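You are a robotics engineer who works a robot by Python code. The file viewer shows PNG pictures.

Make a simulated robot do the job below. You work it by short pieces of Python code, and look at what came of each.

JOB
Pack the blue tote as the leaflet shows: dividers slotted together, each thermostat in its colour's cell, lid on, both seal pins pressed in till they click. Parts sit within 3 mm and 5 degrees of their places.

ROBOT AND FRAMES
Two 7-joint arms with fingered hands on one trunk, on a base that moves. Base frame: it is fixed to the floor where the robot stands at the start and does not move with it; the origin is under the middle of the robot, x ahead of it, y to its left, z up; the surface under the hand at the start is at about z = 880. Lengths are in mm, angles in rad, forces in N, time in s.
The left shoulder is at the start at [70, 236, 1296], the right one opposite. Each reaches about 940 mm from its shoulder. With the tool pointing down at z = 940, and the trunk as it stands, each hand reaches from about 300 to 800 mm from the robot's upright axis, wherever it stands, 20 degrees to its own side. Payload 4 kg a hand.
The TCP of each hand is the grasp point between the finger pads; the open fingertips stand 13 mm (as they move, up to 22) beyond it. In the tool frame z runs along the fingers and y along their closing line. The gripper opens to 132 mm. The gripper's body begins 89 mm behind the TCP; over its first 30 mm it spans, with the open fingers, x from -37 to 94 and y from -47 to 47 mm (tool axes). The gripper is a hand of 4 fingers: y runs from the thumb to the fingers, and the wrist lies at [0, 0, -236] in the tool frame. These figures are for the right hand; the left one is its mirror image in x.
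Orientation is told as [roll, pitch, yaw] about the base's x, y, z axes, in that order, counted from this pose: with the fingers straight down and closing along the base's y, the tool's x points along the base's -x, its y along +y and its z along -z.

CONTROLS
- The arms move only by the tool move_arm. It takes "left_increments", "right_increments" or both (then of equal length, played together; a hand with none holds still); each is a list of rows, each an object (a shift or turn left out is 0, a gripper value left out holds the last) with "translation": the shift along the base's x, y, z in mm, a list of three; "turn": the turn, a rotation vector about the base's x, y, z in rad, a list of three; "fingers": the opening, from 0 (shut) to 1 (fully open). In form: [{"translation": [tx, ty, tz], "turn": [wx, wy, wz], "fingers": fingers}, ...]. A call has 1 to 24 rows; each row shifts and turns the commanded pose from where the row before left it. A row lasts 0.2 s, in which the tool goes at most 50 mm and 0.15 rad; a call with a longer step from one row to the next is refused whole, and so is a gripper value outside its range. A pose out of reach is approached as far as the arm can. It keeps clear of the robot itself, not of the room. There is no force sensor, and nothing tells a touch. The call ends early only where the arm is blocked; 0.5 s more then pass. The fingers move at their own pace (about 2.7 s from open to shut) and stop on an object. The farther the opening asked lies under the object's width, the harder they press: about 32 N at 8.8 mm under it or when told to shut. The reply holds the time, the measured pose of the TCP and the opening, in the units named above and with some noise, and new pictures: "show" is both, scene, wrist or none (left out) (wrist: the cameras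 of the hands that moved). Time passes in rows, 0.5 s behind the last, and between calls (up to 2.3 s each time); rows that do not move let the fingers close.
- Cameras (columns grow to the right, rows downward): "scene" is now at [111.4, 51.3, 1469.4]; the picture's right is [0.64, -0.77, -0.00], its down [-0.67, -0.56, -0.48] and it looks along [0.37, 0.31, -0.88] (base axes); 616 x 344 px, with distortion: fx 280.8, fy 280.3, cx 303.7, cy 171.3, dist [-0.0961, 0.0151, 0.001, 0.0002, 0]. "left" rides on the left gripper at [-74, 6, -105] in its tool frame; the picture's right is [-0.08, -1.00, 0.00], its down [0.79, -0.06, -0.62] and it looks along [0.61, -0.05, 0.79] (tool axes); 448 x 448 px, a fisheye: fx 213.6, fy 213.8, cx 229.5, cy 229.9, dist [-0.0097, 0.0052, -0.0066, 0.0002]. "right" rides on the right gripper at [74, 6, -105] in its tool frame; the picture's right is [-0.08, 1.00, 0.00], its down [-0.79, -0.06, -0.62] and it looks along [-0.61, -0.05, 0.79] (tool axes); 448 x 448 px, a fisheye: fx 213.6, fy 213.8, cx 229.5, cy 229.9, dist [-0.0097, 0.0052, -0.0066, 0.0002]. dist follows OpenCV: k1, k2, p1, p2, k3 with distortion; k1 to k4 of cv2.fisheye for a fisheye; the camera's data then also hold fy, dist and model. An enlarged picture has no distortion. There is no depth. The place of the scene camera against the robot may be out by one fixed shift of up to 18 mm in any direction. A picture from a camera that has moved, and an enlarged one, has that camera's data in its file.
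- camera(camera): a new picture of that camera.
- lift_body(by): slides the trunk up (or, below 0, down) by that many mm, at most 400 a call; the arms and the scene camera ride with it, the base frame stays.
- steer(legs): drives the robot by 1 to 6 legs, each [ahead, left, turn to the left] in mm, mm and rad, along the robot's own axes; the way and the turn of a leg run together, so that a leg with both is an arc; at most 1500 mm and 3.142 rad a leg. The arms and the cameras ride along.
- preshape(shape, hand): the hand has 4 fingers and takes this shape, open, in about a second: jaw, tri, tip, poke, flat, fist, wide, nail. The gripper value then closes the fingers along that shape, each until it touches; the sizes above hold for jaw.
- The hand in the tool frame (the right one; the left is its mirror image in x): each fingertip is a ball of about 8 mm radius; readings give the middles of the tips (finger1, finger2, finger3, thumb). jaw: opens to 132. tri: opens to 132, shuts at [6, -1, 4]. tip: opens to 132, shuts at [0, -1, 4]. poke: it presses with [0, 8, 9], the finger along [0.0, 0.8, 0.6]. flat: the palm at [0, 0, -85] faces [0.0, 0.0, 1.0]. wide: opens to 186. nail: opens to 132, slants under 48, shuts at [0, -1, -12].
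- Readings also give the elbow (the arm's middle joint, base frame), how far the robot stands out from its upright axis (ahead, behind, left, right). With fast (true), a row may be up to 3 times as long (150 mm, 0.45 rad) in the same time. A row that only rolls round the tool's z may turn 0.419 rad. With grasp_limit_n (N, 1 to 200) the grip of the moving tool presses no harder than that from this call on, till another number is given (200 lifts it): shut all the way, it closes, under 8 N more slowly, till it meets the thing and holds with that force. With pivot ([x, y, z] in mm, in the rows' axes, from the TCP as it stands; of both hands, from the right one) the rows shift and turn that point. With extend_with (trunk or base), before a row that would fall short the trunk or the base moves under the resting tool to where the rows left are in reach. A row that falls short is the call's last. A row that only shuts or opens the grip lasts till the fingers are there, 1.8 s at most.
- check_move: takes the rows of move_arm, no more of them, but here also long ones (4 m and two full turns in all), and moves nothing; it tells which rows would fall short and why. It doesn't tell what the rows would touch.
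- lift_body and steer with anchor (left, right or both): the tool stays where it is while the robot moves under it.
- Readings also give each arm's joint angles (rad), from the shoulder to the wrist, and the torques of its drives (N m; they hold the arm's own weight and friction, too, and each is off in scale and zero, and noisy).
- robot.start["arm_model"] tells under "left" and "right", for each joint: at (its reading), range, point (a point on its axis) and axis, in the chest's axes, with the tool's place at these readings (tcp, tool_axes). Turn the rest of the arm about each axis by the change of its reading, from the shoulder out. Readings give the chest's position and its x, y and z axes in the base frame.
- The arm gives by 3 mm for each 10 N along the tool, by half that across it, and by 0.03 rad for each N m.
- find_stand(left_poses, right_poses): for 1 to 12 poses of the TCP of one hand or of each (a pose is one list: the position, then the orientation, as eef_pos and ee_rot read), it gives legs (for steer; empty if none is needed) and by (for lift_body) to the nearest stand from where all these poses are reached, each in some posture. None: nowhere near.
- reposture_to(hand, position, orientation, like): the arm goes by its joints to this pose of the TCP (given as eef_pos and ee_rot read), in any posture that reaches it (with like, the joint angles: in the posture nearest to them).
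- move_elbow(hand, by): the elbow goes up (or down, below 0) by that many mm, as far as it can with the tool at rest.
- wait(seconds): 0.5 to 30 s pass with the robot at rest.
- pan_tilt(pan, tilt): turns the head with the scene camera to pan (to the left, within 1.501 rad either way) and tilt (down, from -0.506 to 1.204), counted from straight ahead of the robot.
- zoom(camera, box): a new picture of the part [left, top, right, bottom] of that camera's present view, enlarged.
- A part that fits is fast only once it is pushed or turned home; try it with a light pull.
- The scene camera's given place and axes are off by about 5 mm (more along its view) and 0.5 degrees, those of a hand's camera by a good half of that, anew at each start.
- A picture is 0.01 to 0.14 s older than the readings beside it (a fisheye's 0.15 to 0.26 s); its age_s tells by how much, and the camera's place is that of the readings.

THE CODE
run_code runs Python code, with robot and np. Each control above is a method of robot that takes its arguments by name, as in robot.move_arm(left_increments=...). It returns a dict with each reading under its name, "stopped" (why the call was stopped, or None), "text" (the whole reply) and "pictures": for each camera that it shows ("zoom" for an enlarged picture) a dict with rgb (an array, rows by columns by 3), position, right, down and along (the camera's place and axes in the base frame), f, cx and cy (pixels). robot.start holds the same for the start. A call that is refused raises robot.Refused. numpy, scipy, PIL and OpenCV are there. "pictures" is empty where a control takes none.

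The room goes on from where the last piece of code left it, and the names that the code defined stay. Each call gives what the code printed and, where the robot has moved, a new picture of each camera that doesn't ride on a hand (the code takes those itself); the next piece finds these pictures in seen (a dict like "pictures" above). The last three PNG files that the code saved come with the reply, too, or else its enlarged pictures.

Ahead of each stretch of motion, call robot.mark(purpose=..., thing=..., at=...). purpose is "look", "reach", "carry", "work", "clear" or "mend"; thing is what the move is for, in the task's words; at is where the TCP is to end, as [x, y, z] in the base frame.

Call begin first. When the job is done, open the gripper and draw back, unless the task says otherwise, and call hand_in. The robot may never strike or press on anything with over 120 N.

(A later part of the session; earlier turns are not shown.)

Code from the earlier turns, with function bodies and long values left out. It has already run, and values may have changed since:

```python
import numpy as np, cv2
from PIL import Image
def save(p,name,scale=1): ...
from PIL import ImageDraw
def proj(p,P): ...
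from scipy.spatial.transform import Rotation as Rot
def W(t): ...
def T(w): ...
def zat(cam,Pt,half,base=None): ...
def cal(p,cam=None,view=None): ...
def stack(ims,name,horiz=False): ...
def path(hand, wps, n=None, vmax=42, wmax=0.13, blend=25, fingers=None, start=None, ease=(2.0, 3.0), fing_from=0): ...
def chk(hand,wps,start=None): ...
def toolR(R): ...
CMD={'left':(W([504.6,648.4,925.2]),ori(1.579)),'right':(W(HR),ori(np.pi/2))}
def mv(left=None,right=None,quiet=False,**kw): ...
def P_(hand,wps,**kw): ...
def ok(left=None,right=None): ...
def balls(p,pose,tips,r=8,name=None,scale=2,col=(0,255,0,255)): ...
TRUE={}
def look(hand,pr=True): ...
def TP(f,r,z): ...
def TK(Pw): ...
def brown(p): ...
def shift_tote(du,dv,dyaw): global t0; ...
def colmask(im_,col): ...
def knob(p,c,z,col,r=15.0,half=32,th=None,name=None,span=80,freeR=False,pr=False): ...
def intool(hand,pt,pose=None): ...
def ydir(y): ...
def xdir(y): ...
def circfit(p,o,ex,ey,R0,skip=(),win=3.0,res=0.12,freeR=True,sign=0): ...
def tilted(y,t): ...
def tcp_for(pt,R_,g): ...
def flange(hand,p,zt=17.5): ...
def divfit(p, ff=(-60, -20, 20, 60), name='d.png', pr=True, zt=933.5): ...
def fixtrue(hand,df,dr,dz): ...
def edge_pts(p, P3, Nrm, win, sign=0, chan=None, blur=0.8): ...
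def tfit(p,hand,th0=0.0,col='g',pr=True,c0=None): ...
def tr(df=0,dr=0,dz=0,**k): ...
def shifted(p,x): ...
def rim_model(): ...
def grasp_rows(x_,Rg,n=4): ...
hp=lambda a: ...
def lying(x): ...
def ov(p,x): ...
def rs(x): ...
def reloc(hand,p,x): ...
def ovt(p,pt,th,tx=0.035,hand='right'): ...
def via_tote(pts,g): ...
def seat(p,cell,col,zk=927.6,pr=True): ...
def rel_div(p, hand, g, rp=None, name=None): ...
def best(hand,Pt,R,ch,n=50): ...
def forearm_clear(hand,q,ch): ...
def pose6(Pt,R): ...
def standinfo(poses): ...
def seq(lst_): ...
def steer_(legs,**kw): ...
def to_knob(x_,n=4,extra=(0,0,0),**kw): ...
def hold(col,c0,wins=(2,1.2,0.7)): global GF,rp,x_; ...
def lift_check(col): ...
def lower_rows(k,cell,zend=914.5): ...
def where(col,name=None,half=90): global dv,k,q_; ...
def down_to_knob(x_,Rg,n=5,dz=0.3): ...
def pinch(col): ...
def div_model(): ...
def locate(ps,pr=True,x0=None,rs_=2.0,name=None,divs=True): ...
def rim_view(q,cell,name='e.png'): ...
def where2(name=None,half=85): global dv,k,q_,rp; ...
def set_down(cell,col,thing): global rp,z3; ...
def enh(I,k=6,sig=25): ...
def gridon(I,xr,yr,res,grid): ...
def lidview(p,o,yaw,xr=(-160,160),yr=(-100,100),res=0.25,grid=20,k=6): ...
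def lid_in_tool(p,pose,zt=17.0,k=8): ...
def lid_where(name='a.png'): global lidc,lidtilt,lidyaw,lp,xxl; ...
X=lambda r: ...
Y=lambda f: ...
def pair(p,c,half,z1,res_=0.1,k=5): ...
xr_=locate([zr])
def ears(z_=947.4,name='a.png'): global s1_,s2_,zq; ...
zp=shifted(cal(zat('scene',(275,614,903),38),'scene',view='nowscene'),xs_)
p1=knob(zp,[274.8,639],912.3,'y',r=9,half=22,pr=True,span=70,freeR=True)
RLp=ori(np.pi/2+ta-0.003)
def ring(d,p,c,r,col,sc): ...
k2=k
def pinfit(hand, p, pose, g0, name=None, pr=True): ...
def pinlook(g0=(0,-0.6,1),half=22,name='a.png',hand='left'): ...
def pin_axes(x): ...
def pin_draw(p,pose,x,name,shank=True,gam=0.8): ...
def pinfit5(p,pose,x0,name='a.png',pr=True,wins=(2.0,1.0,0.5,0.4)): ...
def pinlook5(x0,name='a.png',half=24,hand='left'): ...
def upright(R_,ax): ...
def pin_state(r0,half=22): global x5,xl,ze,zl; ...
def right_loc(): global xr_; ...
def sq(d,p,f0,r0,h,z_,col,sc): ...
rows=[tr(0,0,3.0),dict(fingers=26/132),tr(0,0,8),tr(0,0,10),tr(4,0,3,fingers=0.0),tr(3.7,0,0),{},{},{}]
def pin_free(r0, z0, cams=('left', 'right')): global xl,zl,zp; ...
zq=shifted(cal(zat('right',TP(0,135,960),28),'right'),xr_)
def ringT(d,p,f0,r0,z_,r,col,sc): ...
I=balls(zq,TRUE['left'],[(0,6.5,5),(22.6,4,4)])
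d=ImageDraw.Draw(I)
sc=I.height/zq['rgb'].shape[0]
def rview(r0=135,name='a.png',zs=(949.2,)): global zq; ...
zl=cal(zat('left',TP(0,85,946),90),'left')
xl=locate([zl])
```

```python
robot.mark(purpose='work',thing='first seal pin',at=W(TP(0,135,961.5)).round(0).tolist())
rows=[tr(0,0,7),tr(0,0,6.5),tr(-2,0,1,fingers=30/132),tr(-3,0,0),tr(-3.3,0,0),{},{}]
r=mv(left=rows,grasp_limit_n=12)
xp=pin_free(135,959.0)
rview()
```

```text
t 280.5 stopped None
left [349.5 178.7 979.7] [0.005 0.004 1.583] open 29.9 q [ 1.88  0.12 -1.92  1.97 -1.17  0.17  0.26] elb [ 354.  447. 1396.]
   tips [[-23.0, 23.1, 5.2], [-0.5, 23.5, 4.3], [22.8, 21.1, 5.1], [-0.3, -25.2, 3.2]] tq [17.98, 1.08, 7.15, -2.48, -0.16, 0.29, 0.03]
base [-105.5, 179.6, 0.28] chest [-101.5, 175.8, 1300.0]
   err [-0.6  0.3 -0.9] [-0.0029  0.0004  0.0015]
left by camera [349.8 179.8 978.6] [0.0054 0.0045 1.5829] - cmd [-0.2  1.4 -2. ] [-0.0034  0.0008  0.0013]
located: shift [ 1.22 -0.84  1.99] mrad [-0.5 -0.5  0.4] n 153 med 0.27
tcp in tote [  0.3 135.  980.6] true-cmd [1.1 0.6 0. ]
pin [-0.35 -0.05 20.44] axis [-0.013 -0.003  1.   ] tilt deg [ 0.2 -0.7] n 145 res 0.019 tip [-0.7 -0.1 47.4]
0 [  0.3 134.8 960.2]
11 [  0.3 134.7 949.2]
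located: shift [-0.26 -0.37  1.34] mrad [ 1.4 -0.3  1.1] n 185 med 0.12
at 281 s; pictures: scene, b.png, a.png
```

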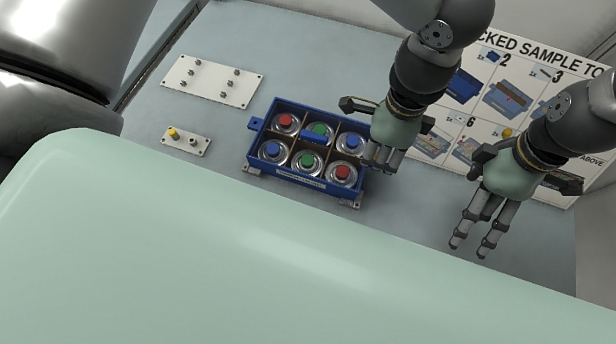

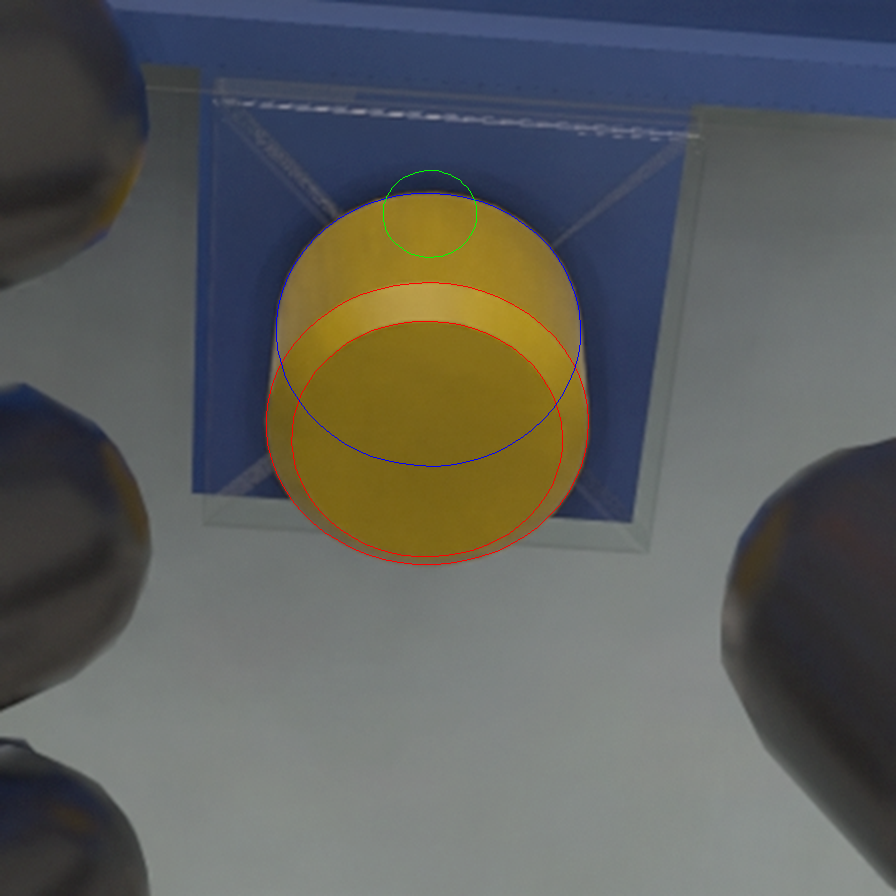

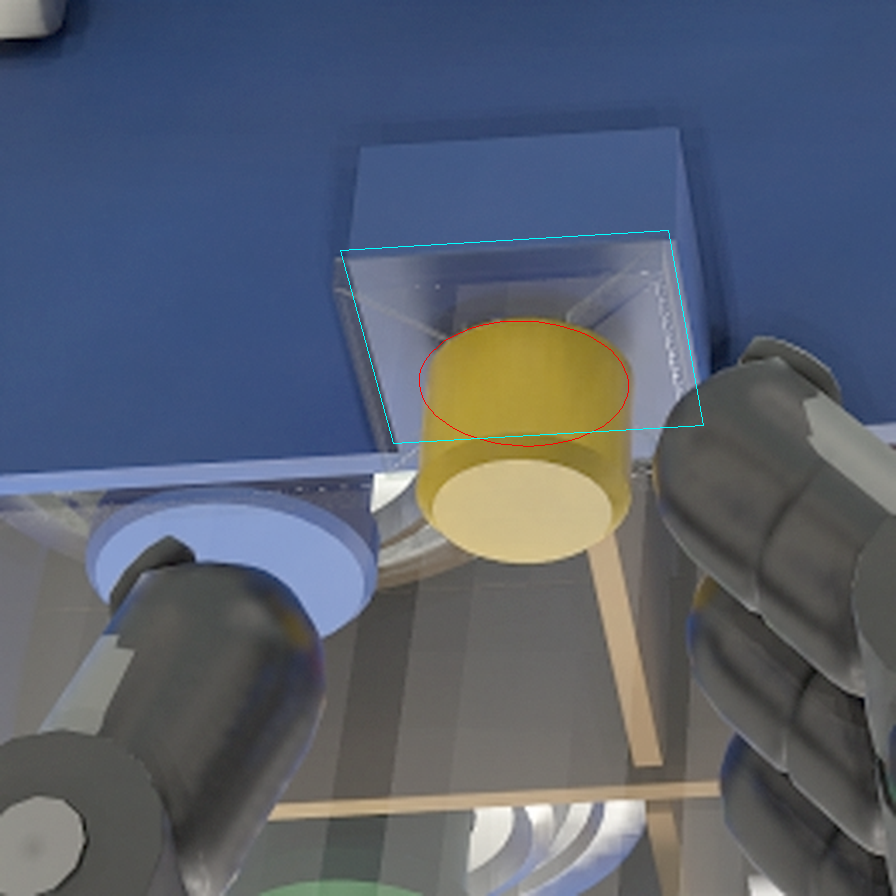

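```python
rows=[tr(-0.4,-0.2,-6,fingers=26/132),tr(0,0,-7),tr(0,0,-4),tr(0,0,-1.5),dict(fingers=11/132),{},{}]
r=mv(left=rows,grasp_limit_n=12)
xp=pin_free(135,960.0); Image.open('b.png').save('c.png')
rview(name='s1.png')
r=mv(left=[tr(0,0,1.5),tr(0,0,2.0),{}])
xp=pin_free(135,960.0)
rview(name='s2.png')
stack([Image.open(n).resize((600,600)) for n in ('s1.png','s2.png')],'a.png',horiz=True); stack([Image.open(n).resize((600,600)) for n in ('c.png','b.png')],'b.png',horiz=True)
```

```text
t 282.8 stopped None
left [350.7 179.7 961.9] [0.008 0.002 1.582] open 14.6 q [ 1.85  0.11 -1.94  1.95 -1.15  0.14  0.25] elb [ 356.  446. 1386.]
   tips [[-22.8, 12.7, 3.8], [-0.2, 17.2, 4.7], [22.9, 8.7, 2.7], [0.5, -13.5, 2.1]] tq [16.26, 0.64, 6.47, -1.18, 0.08, 0.46, 0.01]
base [-105.4, 179.7, 0.28] chest [-101.4, 175.8, 1300.0]
   err [ 1.1  1.1 -0.2] [-0.001   0.0034  0.0004]
left by camera [350.7 179.5 962.3] [0.0072 0.003  1.5815] - cmd [1.  1.  0.2] [-0.0019  0.0026 -0.    ]
located: shift [ 1.39 -0.75 -0.  ] mrad [-0.4 -0.4  0.7] n 140 med 0.21
tcp in tote [  1.4 135.2 962.3] true-cmd [2.5 0.2 0.2]
pin [0.02 1.63 3.31] axis [-0.018 -0.018  1.   ] tilt deg [ 1.  -1.1] n 125 res 0.028 tip [-0.5  1.1 30.3]
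0 [ -0.3 135.3 959. ]
11 [ -0.2 135.1 948. ]
located: shift [ 0.19 -0.62  1.43] mrad [ 1.4 -0.5  0.7] n 164 med 0.14
t 283.9 stopped None
left [348.5 179.9 962.7] [0.006 0.004 1.583] open 12.1 q [ 1.85  0.11 -1.94  1.96 -1.16  0.13  0.26] elb [ 352.  444. 1388.]
   tips [[-22.9, 11.2, 3.5], [-0.6, 16.2, 5.3], [22.9, 8.7, 2.7], [0.0, -14.0, 4.0]] tq [18.54, 1.09, 7.38, -1.1, -0.23, 0.86, -0.01]
base [-105.5, 179.7, 0.28] chest [-100.9, 175.3, 1300.2]
   err [-1.2  1.3 -2.9] [-0.003   0.0014  0.0014]
left by camera [350.3 179.2 964.2] [0.0054 0.0021 1.5814] - cmd [ 0.7  0.6 -1.4] [-0.001   0.0009 -0.0001]
located: shift [ 0.87 -0.3  -0.9 ] mrad [-0.3 -0.6  1.2] n 139 med 0.23
tcp in tote [  0.5 135.1 963.3] true-cmd [ 1.7  0.3 -2.2]
pin [0.29 1.28 4.72] axis [-0.013 -0.044  0.999] tilt deg [ 2.5 -0.7] n 115 res 0.033 tip [-0.   0.1 31.7]
0 [ -0.8 135.4 958.6]
11 [ -0.4 135.3 947.6]
located: shift [ 0.08 -0.33  1.52] mrad [ 1.1 -0.4  1.1] n 163 med 0.12
at 284 s; pictures: scene, s2.png, a.png, b.png
```

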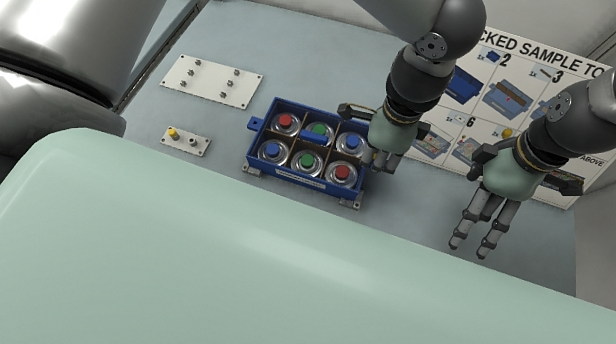

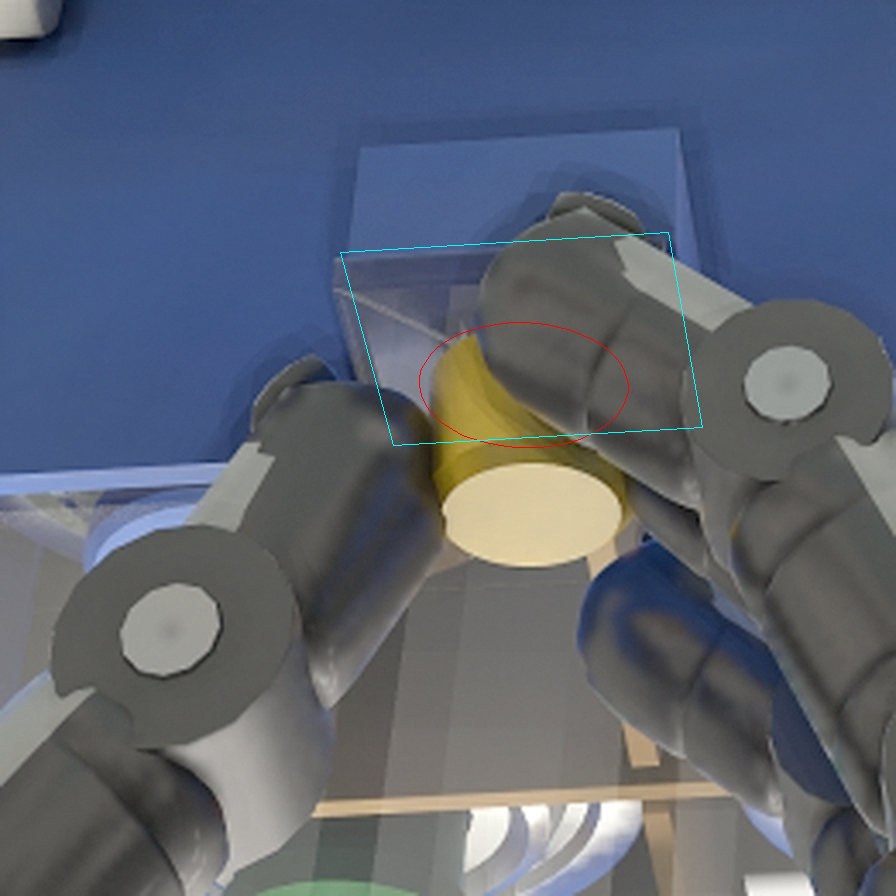

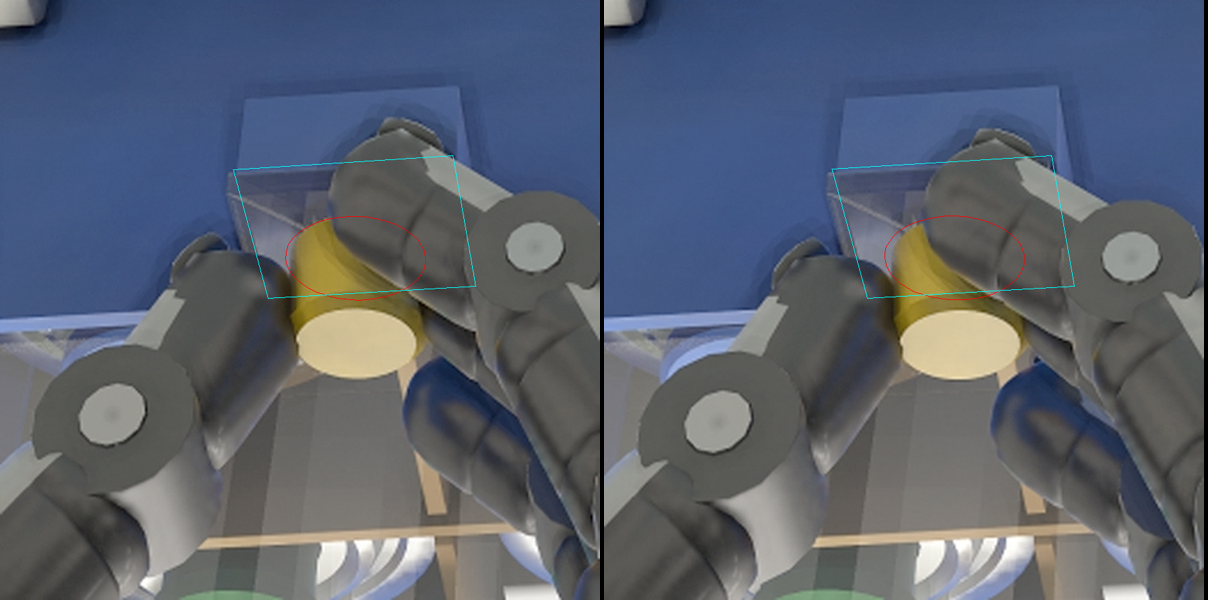

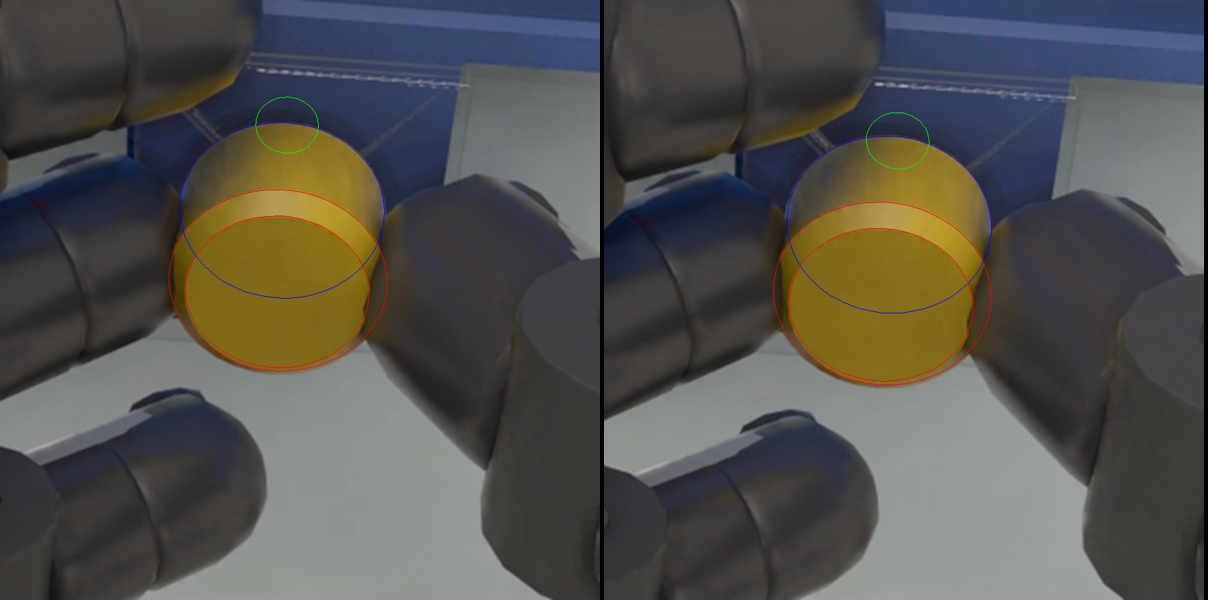

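```python
r=mv(left=[tr(0,0,2.0),{}])
xp=pin_free(135,959.0)
rview(name='a.png')
```

```text
t 284.8 stopped None
left [349.  179.3 965.2] [0.006 0.004 1.583] open 12.2 q [ 1.85  0.11 -1.93  1.96 -1.16  0.14  0.26] elb [ 352.  447. 1385.]
   tips [[-22.9, 13.7, 4.9], [-0.2, 15.7, 5.2], [23.1, 11.0, 4.2], [-0.8, -14.8, 4.1]] tq [18.71, 0.4, 7.9, -2.64, -0.02, 0.39, -0.02]
base [-105.5, 179.7, 0.28] chest [-101.4, 175.4, 1300.2]
   err [-0.7  0.8 -2.4] [-0.003   0.0014  0.0014]
left by camera [349.  178.1 965.4] [0.0067 0.0036 1.5804] - cmd [-0.7 -0.5 -2.2] [-0.0026  0.0021 -0.0012]
located: shift [1.74 0.72 0.48] mrad [-0.3 -0.6  0.6] n 142 med 0.24
tcp in tote [  0.  135.2 965.9] true-cmd [ 1.2  0.2 -1.6]
pin [0.37 0.68 7.69] axis [-0.012 -0.038  0.999] tilt deg [ 2.1 -0.7] n 127 res 0.033 tip [ 0.  -0.3 34.7]
0 [ -0.7 135.6 958.3]
11 [ -0.4 135.5 947.3]
located: shift [0.01 0.06 1.35] mrad [ 1.1 -0.3  1.3] n 177 med 0.12
at 285 s; pictures: scene, b.png, a.png
```

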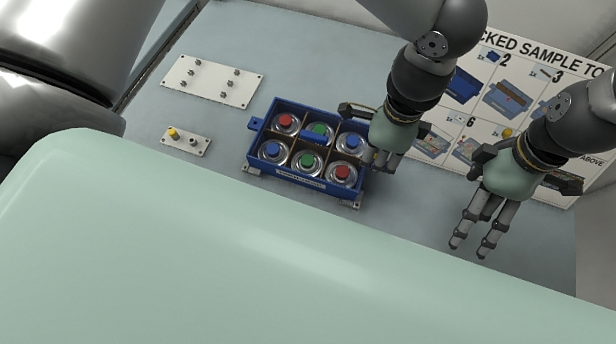

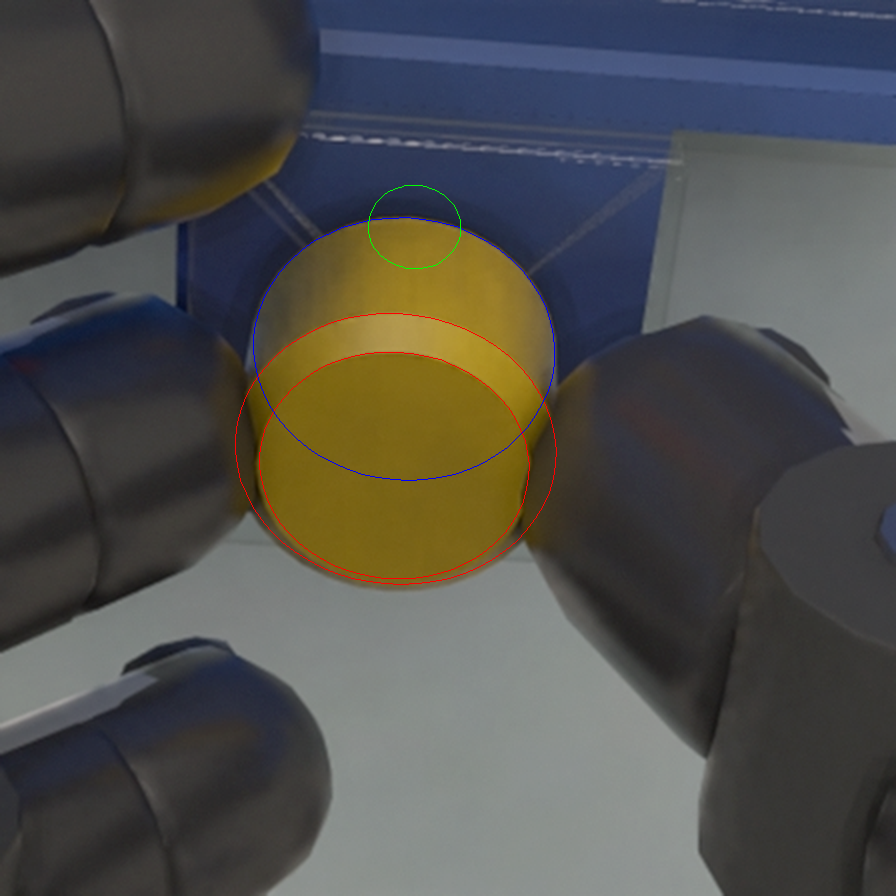

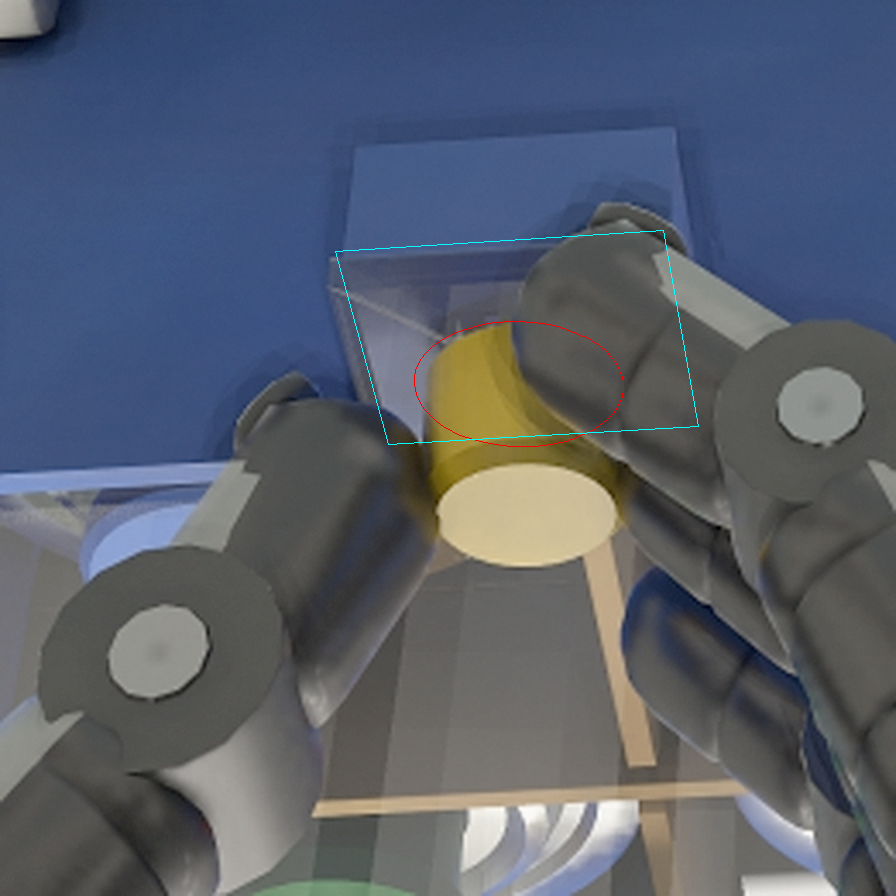

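```python
print(p1, k2)
P1=np.array([276.0,638.8,912.0])
hov1=tcp_for(P1,RLp,np.array([0,-0.6,27.]))
st=T(CMD['left'][0])
wps=[(st+[0,0,22],RLp),([345,260,995],RLp),([330,430,990],RLp),([285,610,958],RLp),(hov1,RLp)]
rows=[dict(fingers=28/132)]+P_('left',wps,blend=35,vmax=42)+[{}]
print(len(rows),ok(left=rows), chk('left',[(w[0],w[1]) for w in wps]+[(hov1+[0,0,-27],RLp),(hov1+[0,0,10],RLp),([300,590,975],RLp),([340,480,990],RLp),(TP(0,-135,975),RLp),(TP(0,-135,960),RLp)],start=CMD['left']))
```

```text
[276.00536574 638.32154733 912.3       ] [275.9701683 587.4927317 912.3      ]
left hand would fall short: row 14, 15 (row 14: joint 3, 5 at its end (1 is at the shoulder); short by 10.0 mm and 0.0 rad; another posture of the arm reaches the last pose; with extend_with the robot looks for a place from which the rows are in reach)
left fingertips at the last pose, as now bent (base frame): [[67.0, 708.0, 933.0], [72.0, 686.0, 933.0], [83.0, 665.0, 934.0], [101.0, 694.0, 934.0]]
16 False left hand would fall short: row 8 (row 8: joint 5 at its end (1 is at the shoulder); short by 48.0 mm and 0.0 rad; another posture of the arm reaches the last pose; with extend_with the robot looks for a place from which the rows are in reach)
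at 285 s; pictures: scene
```

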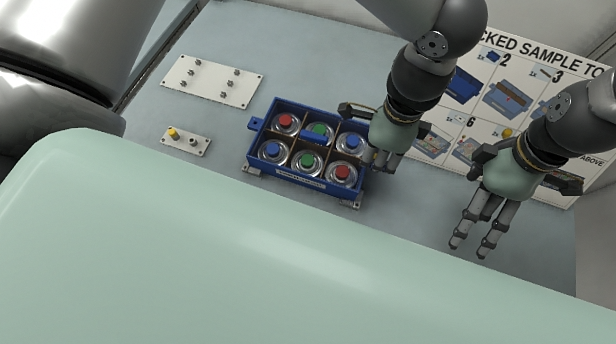

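```python
for dy in (-0.6,-0.45,-0.3,-0.15,0.15,0.3,0.45,0.6):
    Ry=Rot.from_euler('z',dy)*RLp
    h1=tcp_for(P1,Ry,np.array([0,-0.6,27.]))
    wps=[(st+[0,0,22],RLp),([345,260,995],RLp),([330,430,990],Rot.from_euler('z',dy*0.5)*RLp),([285,610,958],Ry),(h1,Ry)]
    rows=P_('left',wps,blend=35,vmax=42)
    t1=robot.check_move(left_increments=rows)['text'].split('\n')[0][:110]
    t2=chk('left',[(w[0],w[1]) for w in wps]+[(h1+[0,0,-27],Ry),(h1+[0,0,10],Ry),([300,590,975],Ry),([340,480,990],RLp),(TP(0,-135,975),RLp),(TP(0,-135,960),RLp)],start=CMD['left'])[:110]
    print(dy,t1,'|',t2)
```

```text
-0.6 every row is in reach | left hand would fall short: row 8 (row 8: joint 5 at its end (1 is at the shoulder); short by 48.0 mm and 0.0 
-0.45 every row is in reach | left hand would fall short: row 8 (row 8: joint 5 at its end (1 is at the shoulder); short by 48.0 mm and 0.0 
-0.3 every row is in reach | left hand would fall short: row 8 (row 8: joint 5 at its end (1 is at the shoulder); short by 48.0 mm and 0.0 
-0.15 every row is in reach | left hand would fall short: row 8 (row 8: joint 5 at its end (1 is at the shoulder); short by 48.0 mm and 0.0 
0.15 every row is in reach | left hand would fall short: row 8 (row 8: joint 5 at its end (1 is at the shoulder); short by 48.0 mm and 0.0 
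0.3 every row is in reach | left hand would fall short: row 8 (row 8: joint 5 at its end (1 is at the shoulder); short by 48.0 mm and 0.0 
0.45 every row is in reach | left hand would fall short: row 8 (row 8: joint 5 at its end (1 is at the shoulder); short by 48.0 mm and 0.0 
0.6 every row is in reach | left hand would fall short: row 8 (row 8: joint 5 at its end (1 is at the shoulder); short by 48.0 mm and 0.0
at 285 s; pictures: scene
```

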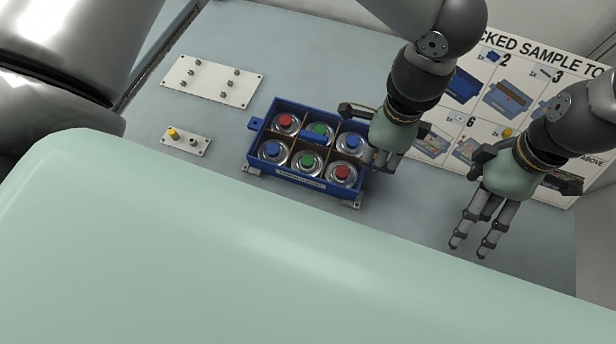

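```python
for dy in (0,-0.2,0.2):
    Ry=Rot.from_euler('z',dy)*RLp
    h1=tcp_for(P1,Ry,np.array([0,-0.6,25.]))
    wps=[(st+[0,0,22],RLp),([348,260,995],RLp),([345,450,985],RLp),([315,585,948],Ry),(h1,Ry)]
    rows=P_('left',wps,blend=35,vmax=42)
    t1=robot.check_move(left_increments=rows)['text'].split('\n')[0][:110]
    t2=chk('left',[(w[0],w[1]) for w in wps]+[(h1+[0,0,-25],Ry),(h1+[0,0,7],Ry),([320,590,955],Ry),([345,510,985],RLp),(TP(0,-135,985),RLp),(TP(0,-135,960),RLp)],start=CMD['left'])[:110]
    print(dy,len(rows),t1,'|',t2)
```

```text
0 14 every row is in reach | every row is in reach
-0.2 14 every row is in reach | every row is in reach
0.2 14 every row is in reach | every row is in reach
at 285 s; pictures: scene
```

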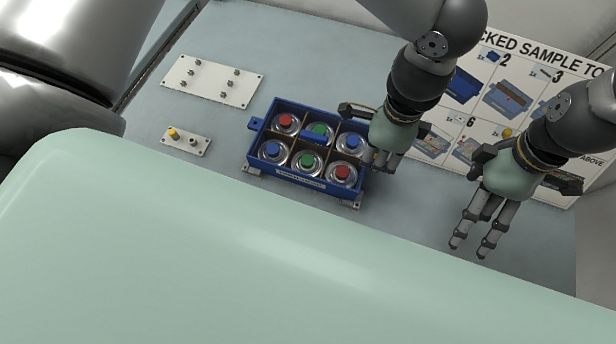

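```python
robot.mark(purpose='clear',thing='first seal pin',at=W(st+[0,0,22]).round(0).tolist())
r=mv(left=[dict(fingers=30/132)],quiet=True)
h1=tcp_for(P1,RLp,np.array([0,-0.6,25.]))
wps=[(st+[0,0,22],RLp),([348,260,995],RLp),([345,450,985],RLp),([315,585,948],RLp),(h1,RLp)]
robot.mark(purpose='reach',thing='second seal pin',at=W(h1-[0,0,25]).round(0).tolist())
rows=P_('left',wps,blend=35,vmax=42)+[{}]
r=mv(left=rows)
x1=pinlook5([0,-0.6,25,0,0],name='b.png',half=24)
rview()
```

```text
t 290.4 stopped None
left [274.8 638.4 935.8] [ 0.002 -0.002  1.582] open 28.8 q [ 2.14  1.62 -2.3   2.22 -1.46 -0.12 -0.96] elb [  33.  781. 1285.]
   tips [[-22.6, 24.1, 6.1], [-0.5, 22.8, 4.3], [23.0, 23.4, 5.6], [-0.7, -25.3, 4.6]] tq [6.91, -8.75, 6.41, 0.01, -0.1, 0.13, 0.11]
base [-105.5, 179.7, 0.28] chest [-102.3, 177.4, 1298.4]
   err [-0.6 -0.4 -1.2] [0.002  0.002  0.0004]
left by camera [274.8 639.2 935.5] [ 0.0008 -0.0001  1.5804] - cmd [-0.6  0.4 -1.5] [ 0.0001  0.0008 -0.0012]
pin [-1.57  1.39 19.47] axis [ 0.187 -0.007  0.982] tilt deg [ 0.4 10.8] n 105 res 0.036 tip [ 3.5  1.2 46. ]
located: shift [ 1.29 -0.43  2.77] mrad [ 0.1 -0.5  0.5] n 236 med 0.1
at 290 s; pictures: scene, b.png, a.png
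```

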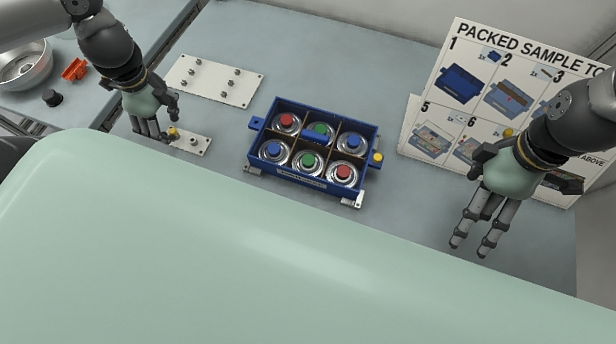

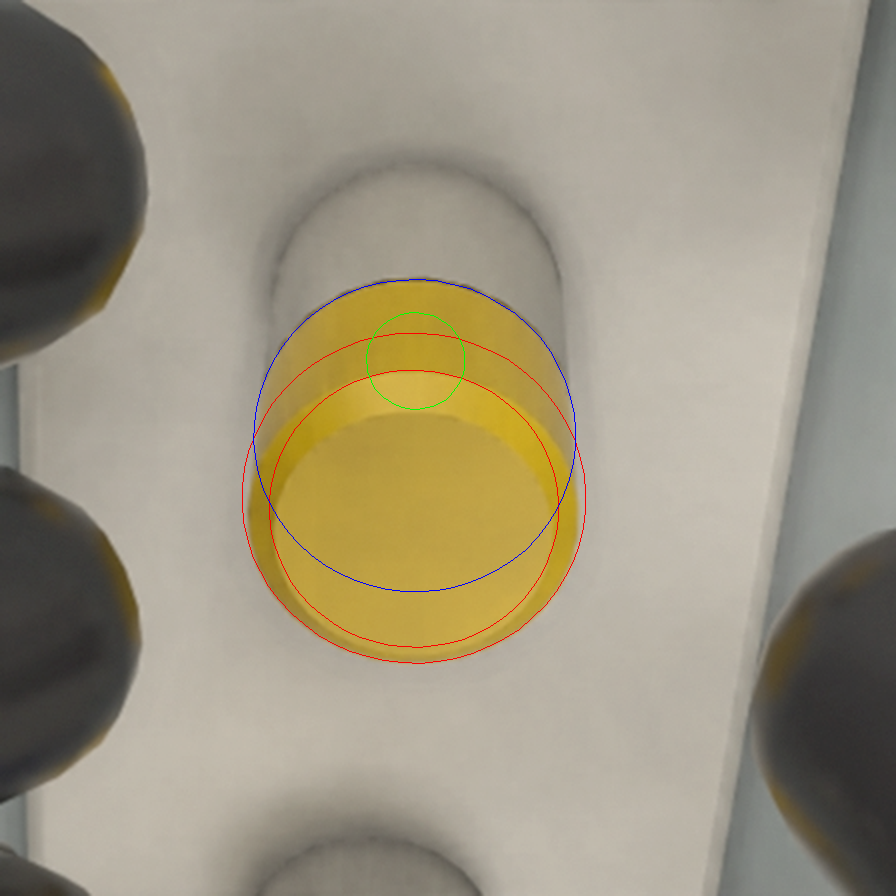

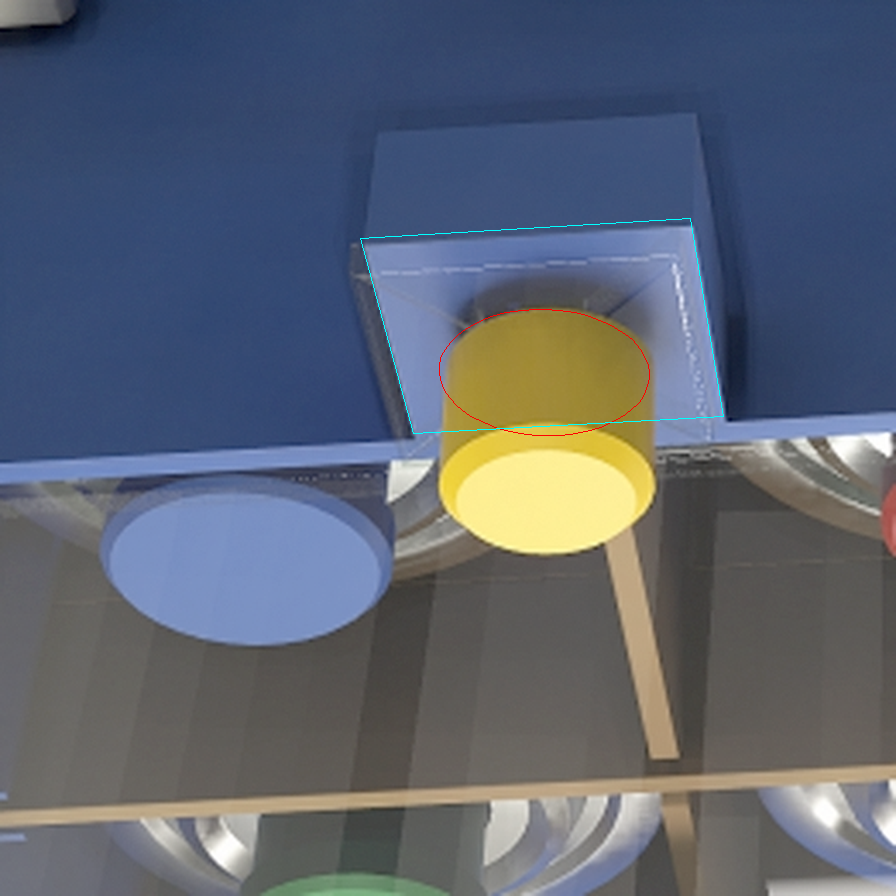

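```python
g=pinfit('left',pinlook.z,TRUE['left'],[0,1.4,24])
x1=pinfit5(pinlook.z,TRUE['left'],[*g,0,0],name='b.png',wins=(0.8,0.5,0.4))
```

```text
pin in tool [ 2.37  1.2  24.27] n 60 res 0.031 table [273.6 636.8 911.2]
pin [ 1.95  1.22 23.58] axis [-0.007  0.002  1.   ] tilt deg [-0.1 -0.4] n 145 res 0.024 tip [ 1.8  1.3 50.6]
at 290 s; pictures: b.png
```

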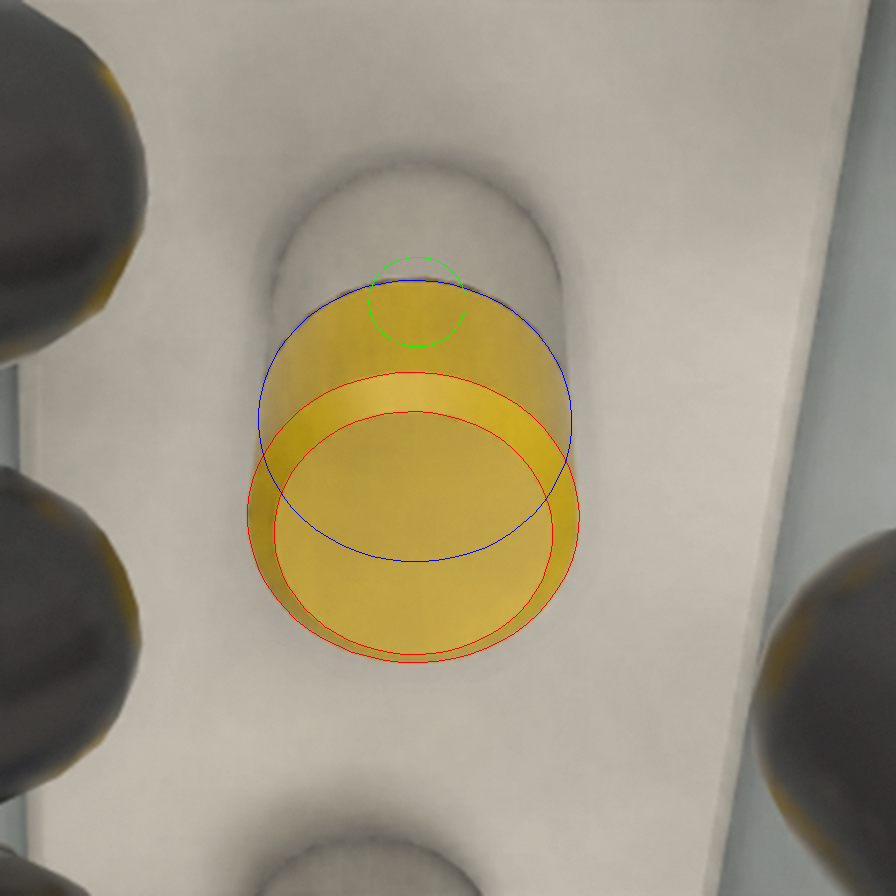

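```python
rows=[dict(translation=W([-0.2,-1.3,-7]).tolist()),dict(translation=W([0,0,-9]).tolist()),dict(translation=W([0,0,-5.3]).tolist()),dict(translation=W([0,0,-2]).tolist()),{}]
r=mv(left=rows,grasp_limit_n=10)
g=pinlook((0,0.4,0.3),name=None)
x1=pinfit5(pinlook.z,TRUE['left'],[*g,0,0],name='b.png',wins=(0.8,0.5,0.4))
```

```text
t 291.9 stopped None
left [276.1 639.1 912.7] [ 0.    -0.002  1.582] open 28.8 q [ 2.08  1.6  -2.33  2.2  -1.37 -0.16 -0.97] elb [  39.  783. 1286.]
   tips [[-22.6, 24.1, 6.1], [-0.5, 22.8, 4.3], [23.0, 23.4, 5.6], [-0.7, -25.3, 4.6]] tq [7.18, -8.0, 7.12, 0.01, -0.08, 0.22, 0.03]
base [-105.5, 179.7, 0.28] chest [-102.4, 177.4, 1298.4]
   err [ 0.9  1.6 -1. ] [0.002  0.     0.0004]
left by camera [275.6 639.4 913. ] [-0.0009 -0.0025  1.5805] - cmd [ 0.4  1.9 -0.7] [ 0.0025 -0.0009 -0.0011]
pin in tool [-0.4   0.46  0.12] n 60 res 0.038 table [275.1 639.8 912.9]
pin [-0.19  0.46  0.32] axis [-0.007  0.001  1.   ] tilt deg [-0.1 -0.4] n 153 res 0.017 tip [-0.4  0.5 27.3]
at 292 s; pictures: scene, b.png
```

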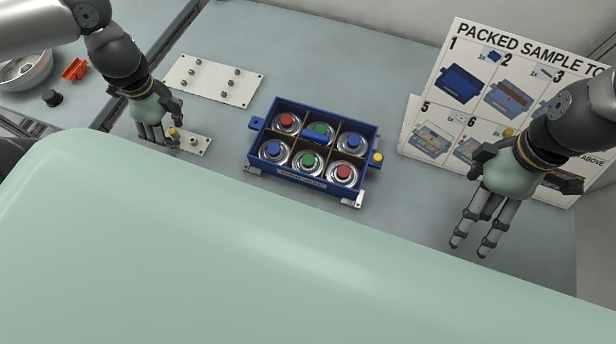

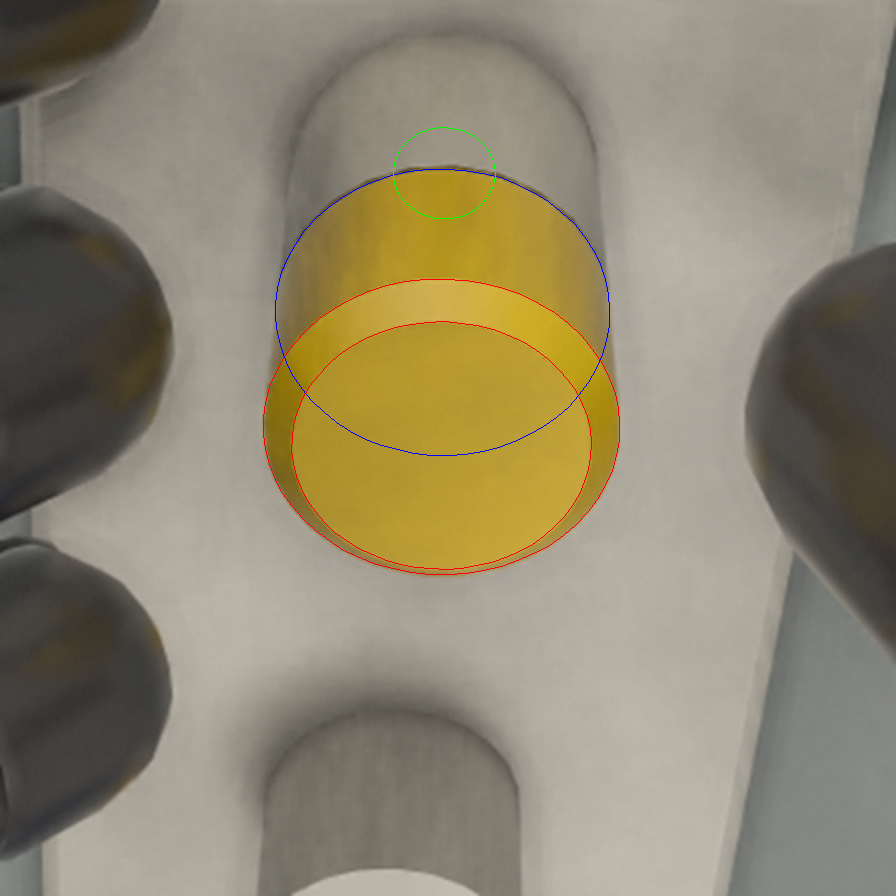

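```python
r=mv(left=[dict(fingers=10/132)]+[{}]*2,grasp_limit_n=10)
x5=pinlook5([0,1.3,0.2,0.06,0],name='b.png',half=22)
```

```text
t 293.3 stopped None
left [276.1 639.1 912.6] [ 0.001 -0.001  1.582] open 13.8 q [ 2.08  1.6  -2.33  2.2  -1.37 -0.16 -0.97] elb [  39.  783. 1286.]
   tips [[-22.5, 8.5, 3.3], [-0.7, 18.2, 6.0], [23.3, 10.9, 2.7], [0.0, -12.5, 2.5]] tq [7.36, -8.28, 7.31, 0.29, -0.06, 0.15, 0.05]
base [-105.5, 179.7, 0.28] chest [-102.4, 177.5, 1298.4]
   err [ 0.9  1.6 -1.1] [0.001  0.001  0.0004]
left by camera [275.6 639.4 912.9] [-0.0008 -0.0024  1.5809] - cmd [ 0.4  1.9 -0.8] [ 0.0024 -0.0008 -0.0007]
pin [-0.23  2.22 -0.77] axis [0.047 0.081 0.996] tilt deg [-4.7  2.7] n 90 res 0.052 tip [ 1.   4.4 26.1]
at 293 s; pictures: scene, b.png
```

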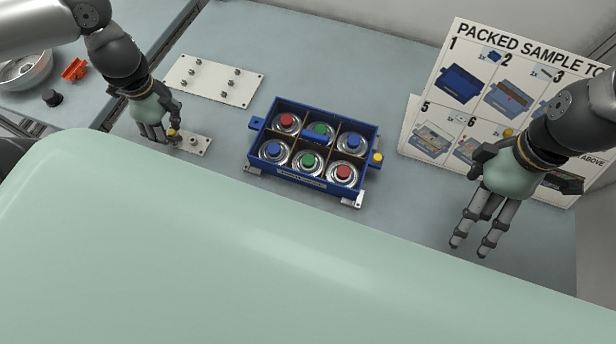

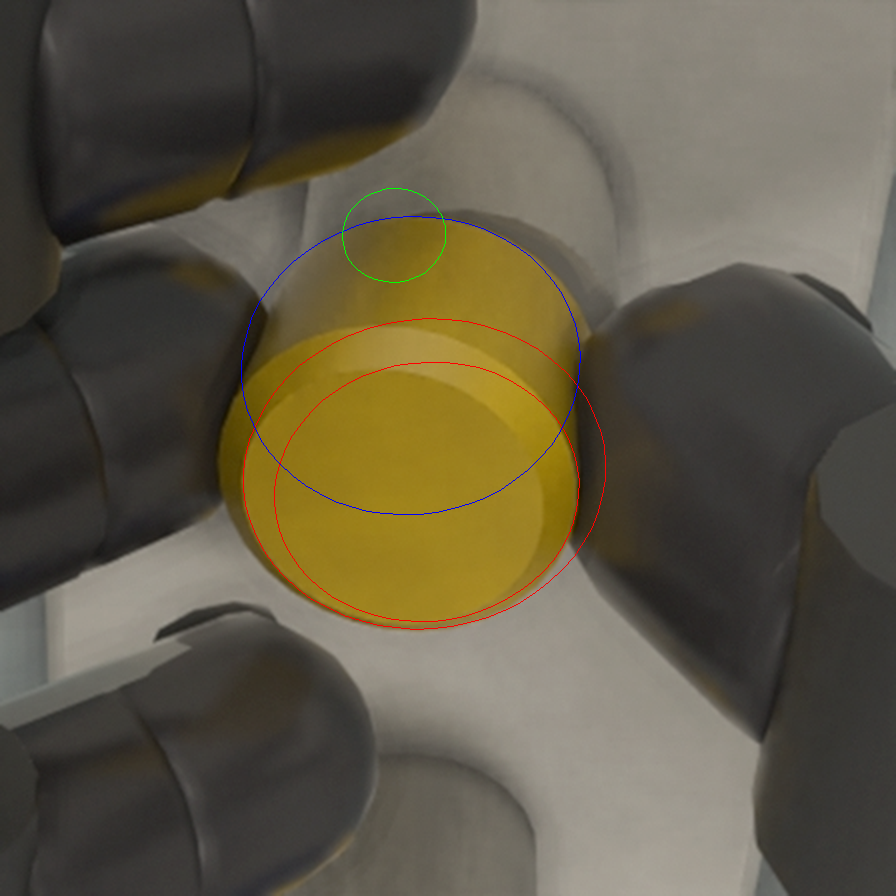

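```python
def pinbest(p,pose,g0,name='b.png'):
    best=None
    for dy in (-1.5,0,1.5,3):
        for tl in (0,0.13):
            try:
                import io,contextlib
                buf=io.StringIO()
                with contextlib.redirect_stdout(buf): x=pinfit5(p,pose,[g0[0],g0[1]+dy,g0[2],tl,0],name=None)
                s=buf.getvalue().split(); n=int(s[s.index('n')+1]); rs=float(s[s.index('res')+1])
                sc=n/(rs+0.02)
                if best is None or sc>best[0]: best=(sc,x)
            except Exception as e: pass
    return pinfit5(p,pose,best[1],name=name,wins=(0.5,0.4))
x5=pinbest(pinlook.z,TRUE['left'],[0,1,0])
```

```text
pin [ 0.19  3.62 -0.63] axis [-0.004 -0.131  0.991] tilt deg [ 7.5 -0.2] n 142 res 0.02 tip [ 0.1  0.1 26.1]
at 293 s; pictures: b.png
```

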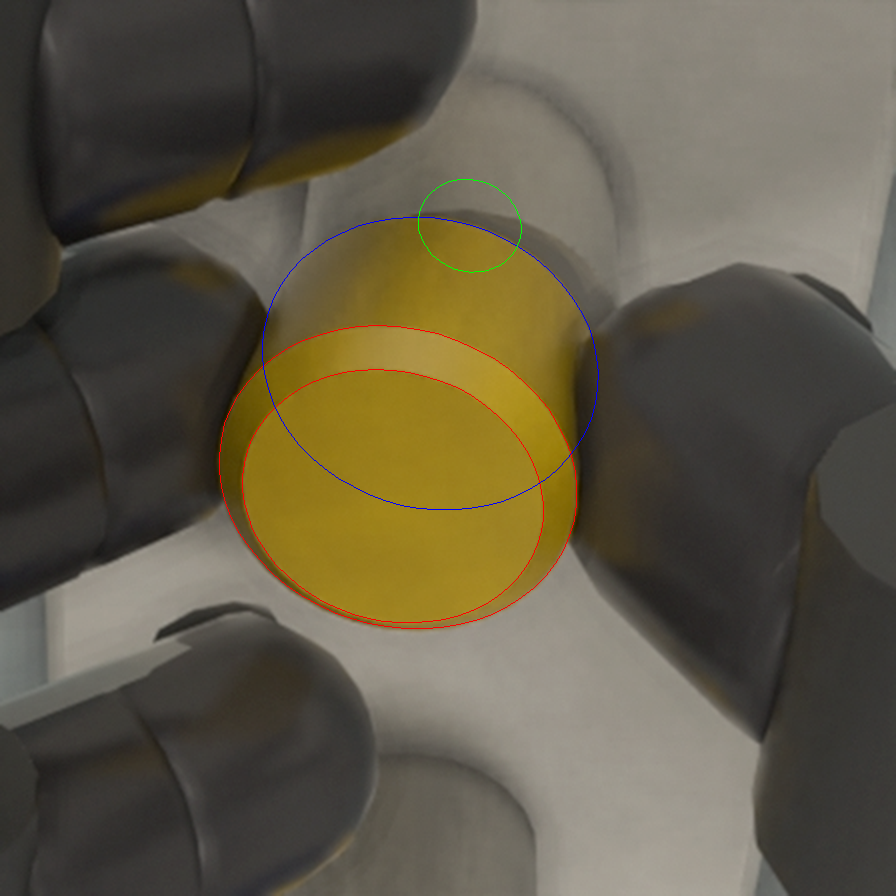

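```python
robot.mark(purpose='carry',thing='second seal pin',at=W(TP(0,-135,962)).round(0).tolist())
st=T(CMD['left'][0]); RLq=upright(RLp,[-0.008,-0.055,0.998])
hov=tcp_for(TP(0,-135,947.7+10),RLq,np.array([0.1,0,24.]))-np.array([0.5,0,0.5]); print(hov.round(1))
rowsA=[tr(dz=4),tr(dz=7),tr(dz=9)]
wps=[(st+[12,-10,28],RLp),([322,580,960],RLp),([hov[0],500,988],RLq),(hov,RLq)]
rowsB=path('left',wps,start=(W(st+[0,0,20]),CMD['left'][1]),blend=25,vmax=34,ease=(2.5,3))
rows=rowsA+rowsB+[{}]
print(len(rows)); 
if ok(left=rows):
    r=mv(left=rows)
    p=look('left'); pose=TRUE['left']; zp=cal(zat('left',T(pose[0]+toolR(pose[1])@np.array([0,1,6.])),22),'left'); x5=pinbest(zp,pose,[0.2,0.7,0])
    pin_state(-135); Image.open('b.png').save('b.png')
```

```text
[347.9 449.2 981.2]
13
t 296.7 stopped None
left [347.2 448.5 979.5] [0.051 0.008 1.581] open 13.4 q [ 2.    0.91 -2.12  2.25 -1.26  0.13 -0.28] elb [ 234.  691. 1380.]
   tips [[-23.0, 8.3, 3.5], [-0.1, 17.1, 4.3], [23.3, 10.9, 2.7], [-0.1, -14.0, 3.2]] tq [14.66, -4.1, 6.67, -1.93, -0.13, 0.22, 0.03]
base [-105.5, 179.7, 0.28] chest [-102.4, 176.3, 1297.7]
   err [-0.7 -0.7 -1.7] [ 0.     -0.0041 -0.0008]
left by camera [348.8 446.7 980.2] [0.053  0.0075 1.5822] - cmd [ 0.9 -2.5 -1. ] [ 0.0005 -0.002   0.0004]
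pin [ 0.03  2.36 -0.92] axis [-0.004 -0.079  0.997] tilt deg [ 4.5 -0.2] n 146 res 0.021 tip [-0.1  0.2 26. ]
left by camera [348.8 446.7 980.2] [0.053  0.0075 1.5822] - cmd [ 0.9 -2.5 -1. ] [ 0.0005 -0.002   0.0004]
pin [-0.    2.38 -0.94] axis [-0.003 -0.082  0.997] tilt deg [ 4.7 -0.2] n 148 res 0.023 tip [-0.1  0.2 26. ]
located: shift [-0.55 -0.4   0.72] mrad [ 0.4 -0.5  1.2] n 196 med 0.13
tcp in tote [   1.3 -132.4  980.9] true-cmd [ 0.5 -2.9 -0.3]
0 [  -1.  -132.4  982. ]
11 [  -0.7 -132.4  971. ]
24 [  -0.3 -132.3  958. ]
at 297 s; pictures: scene, c.png, a.png, b.png
```

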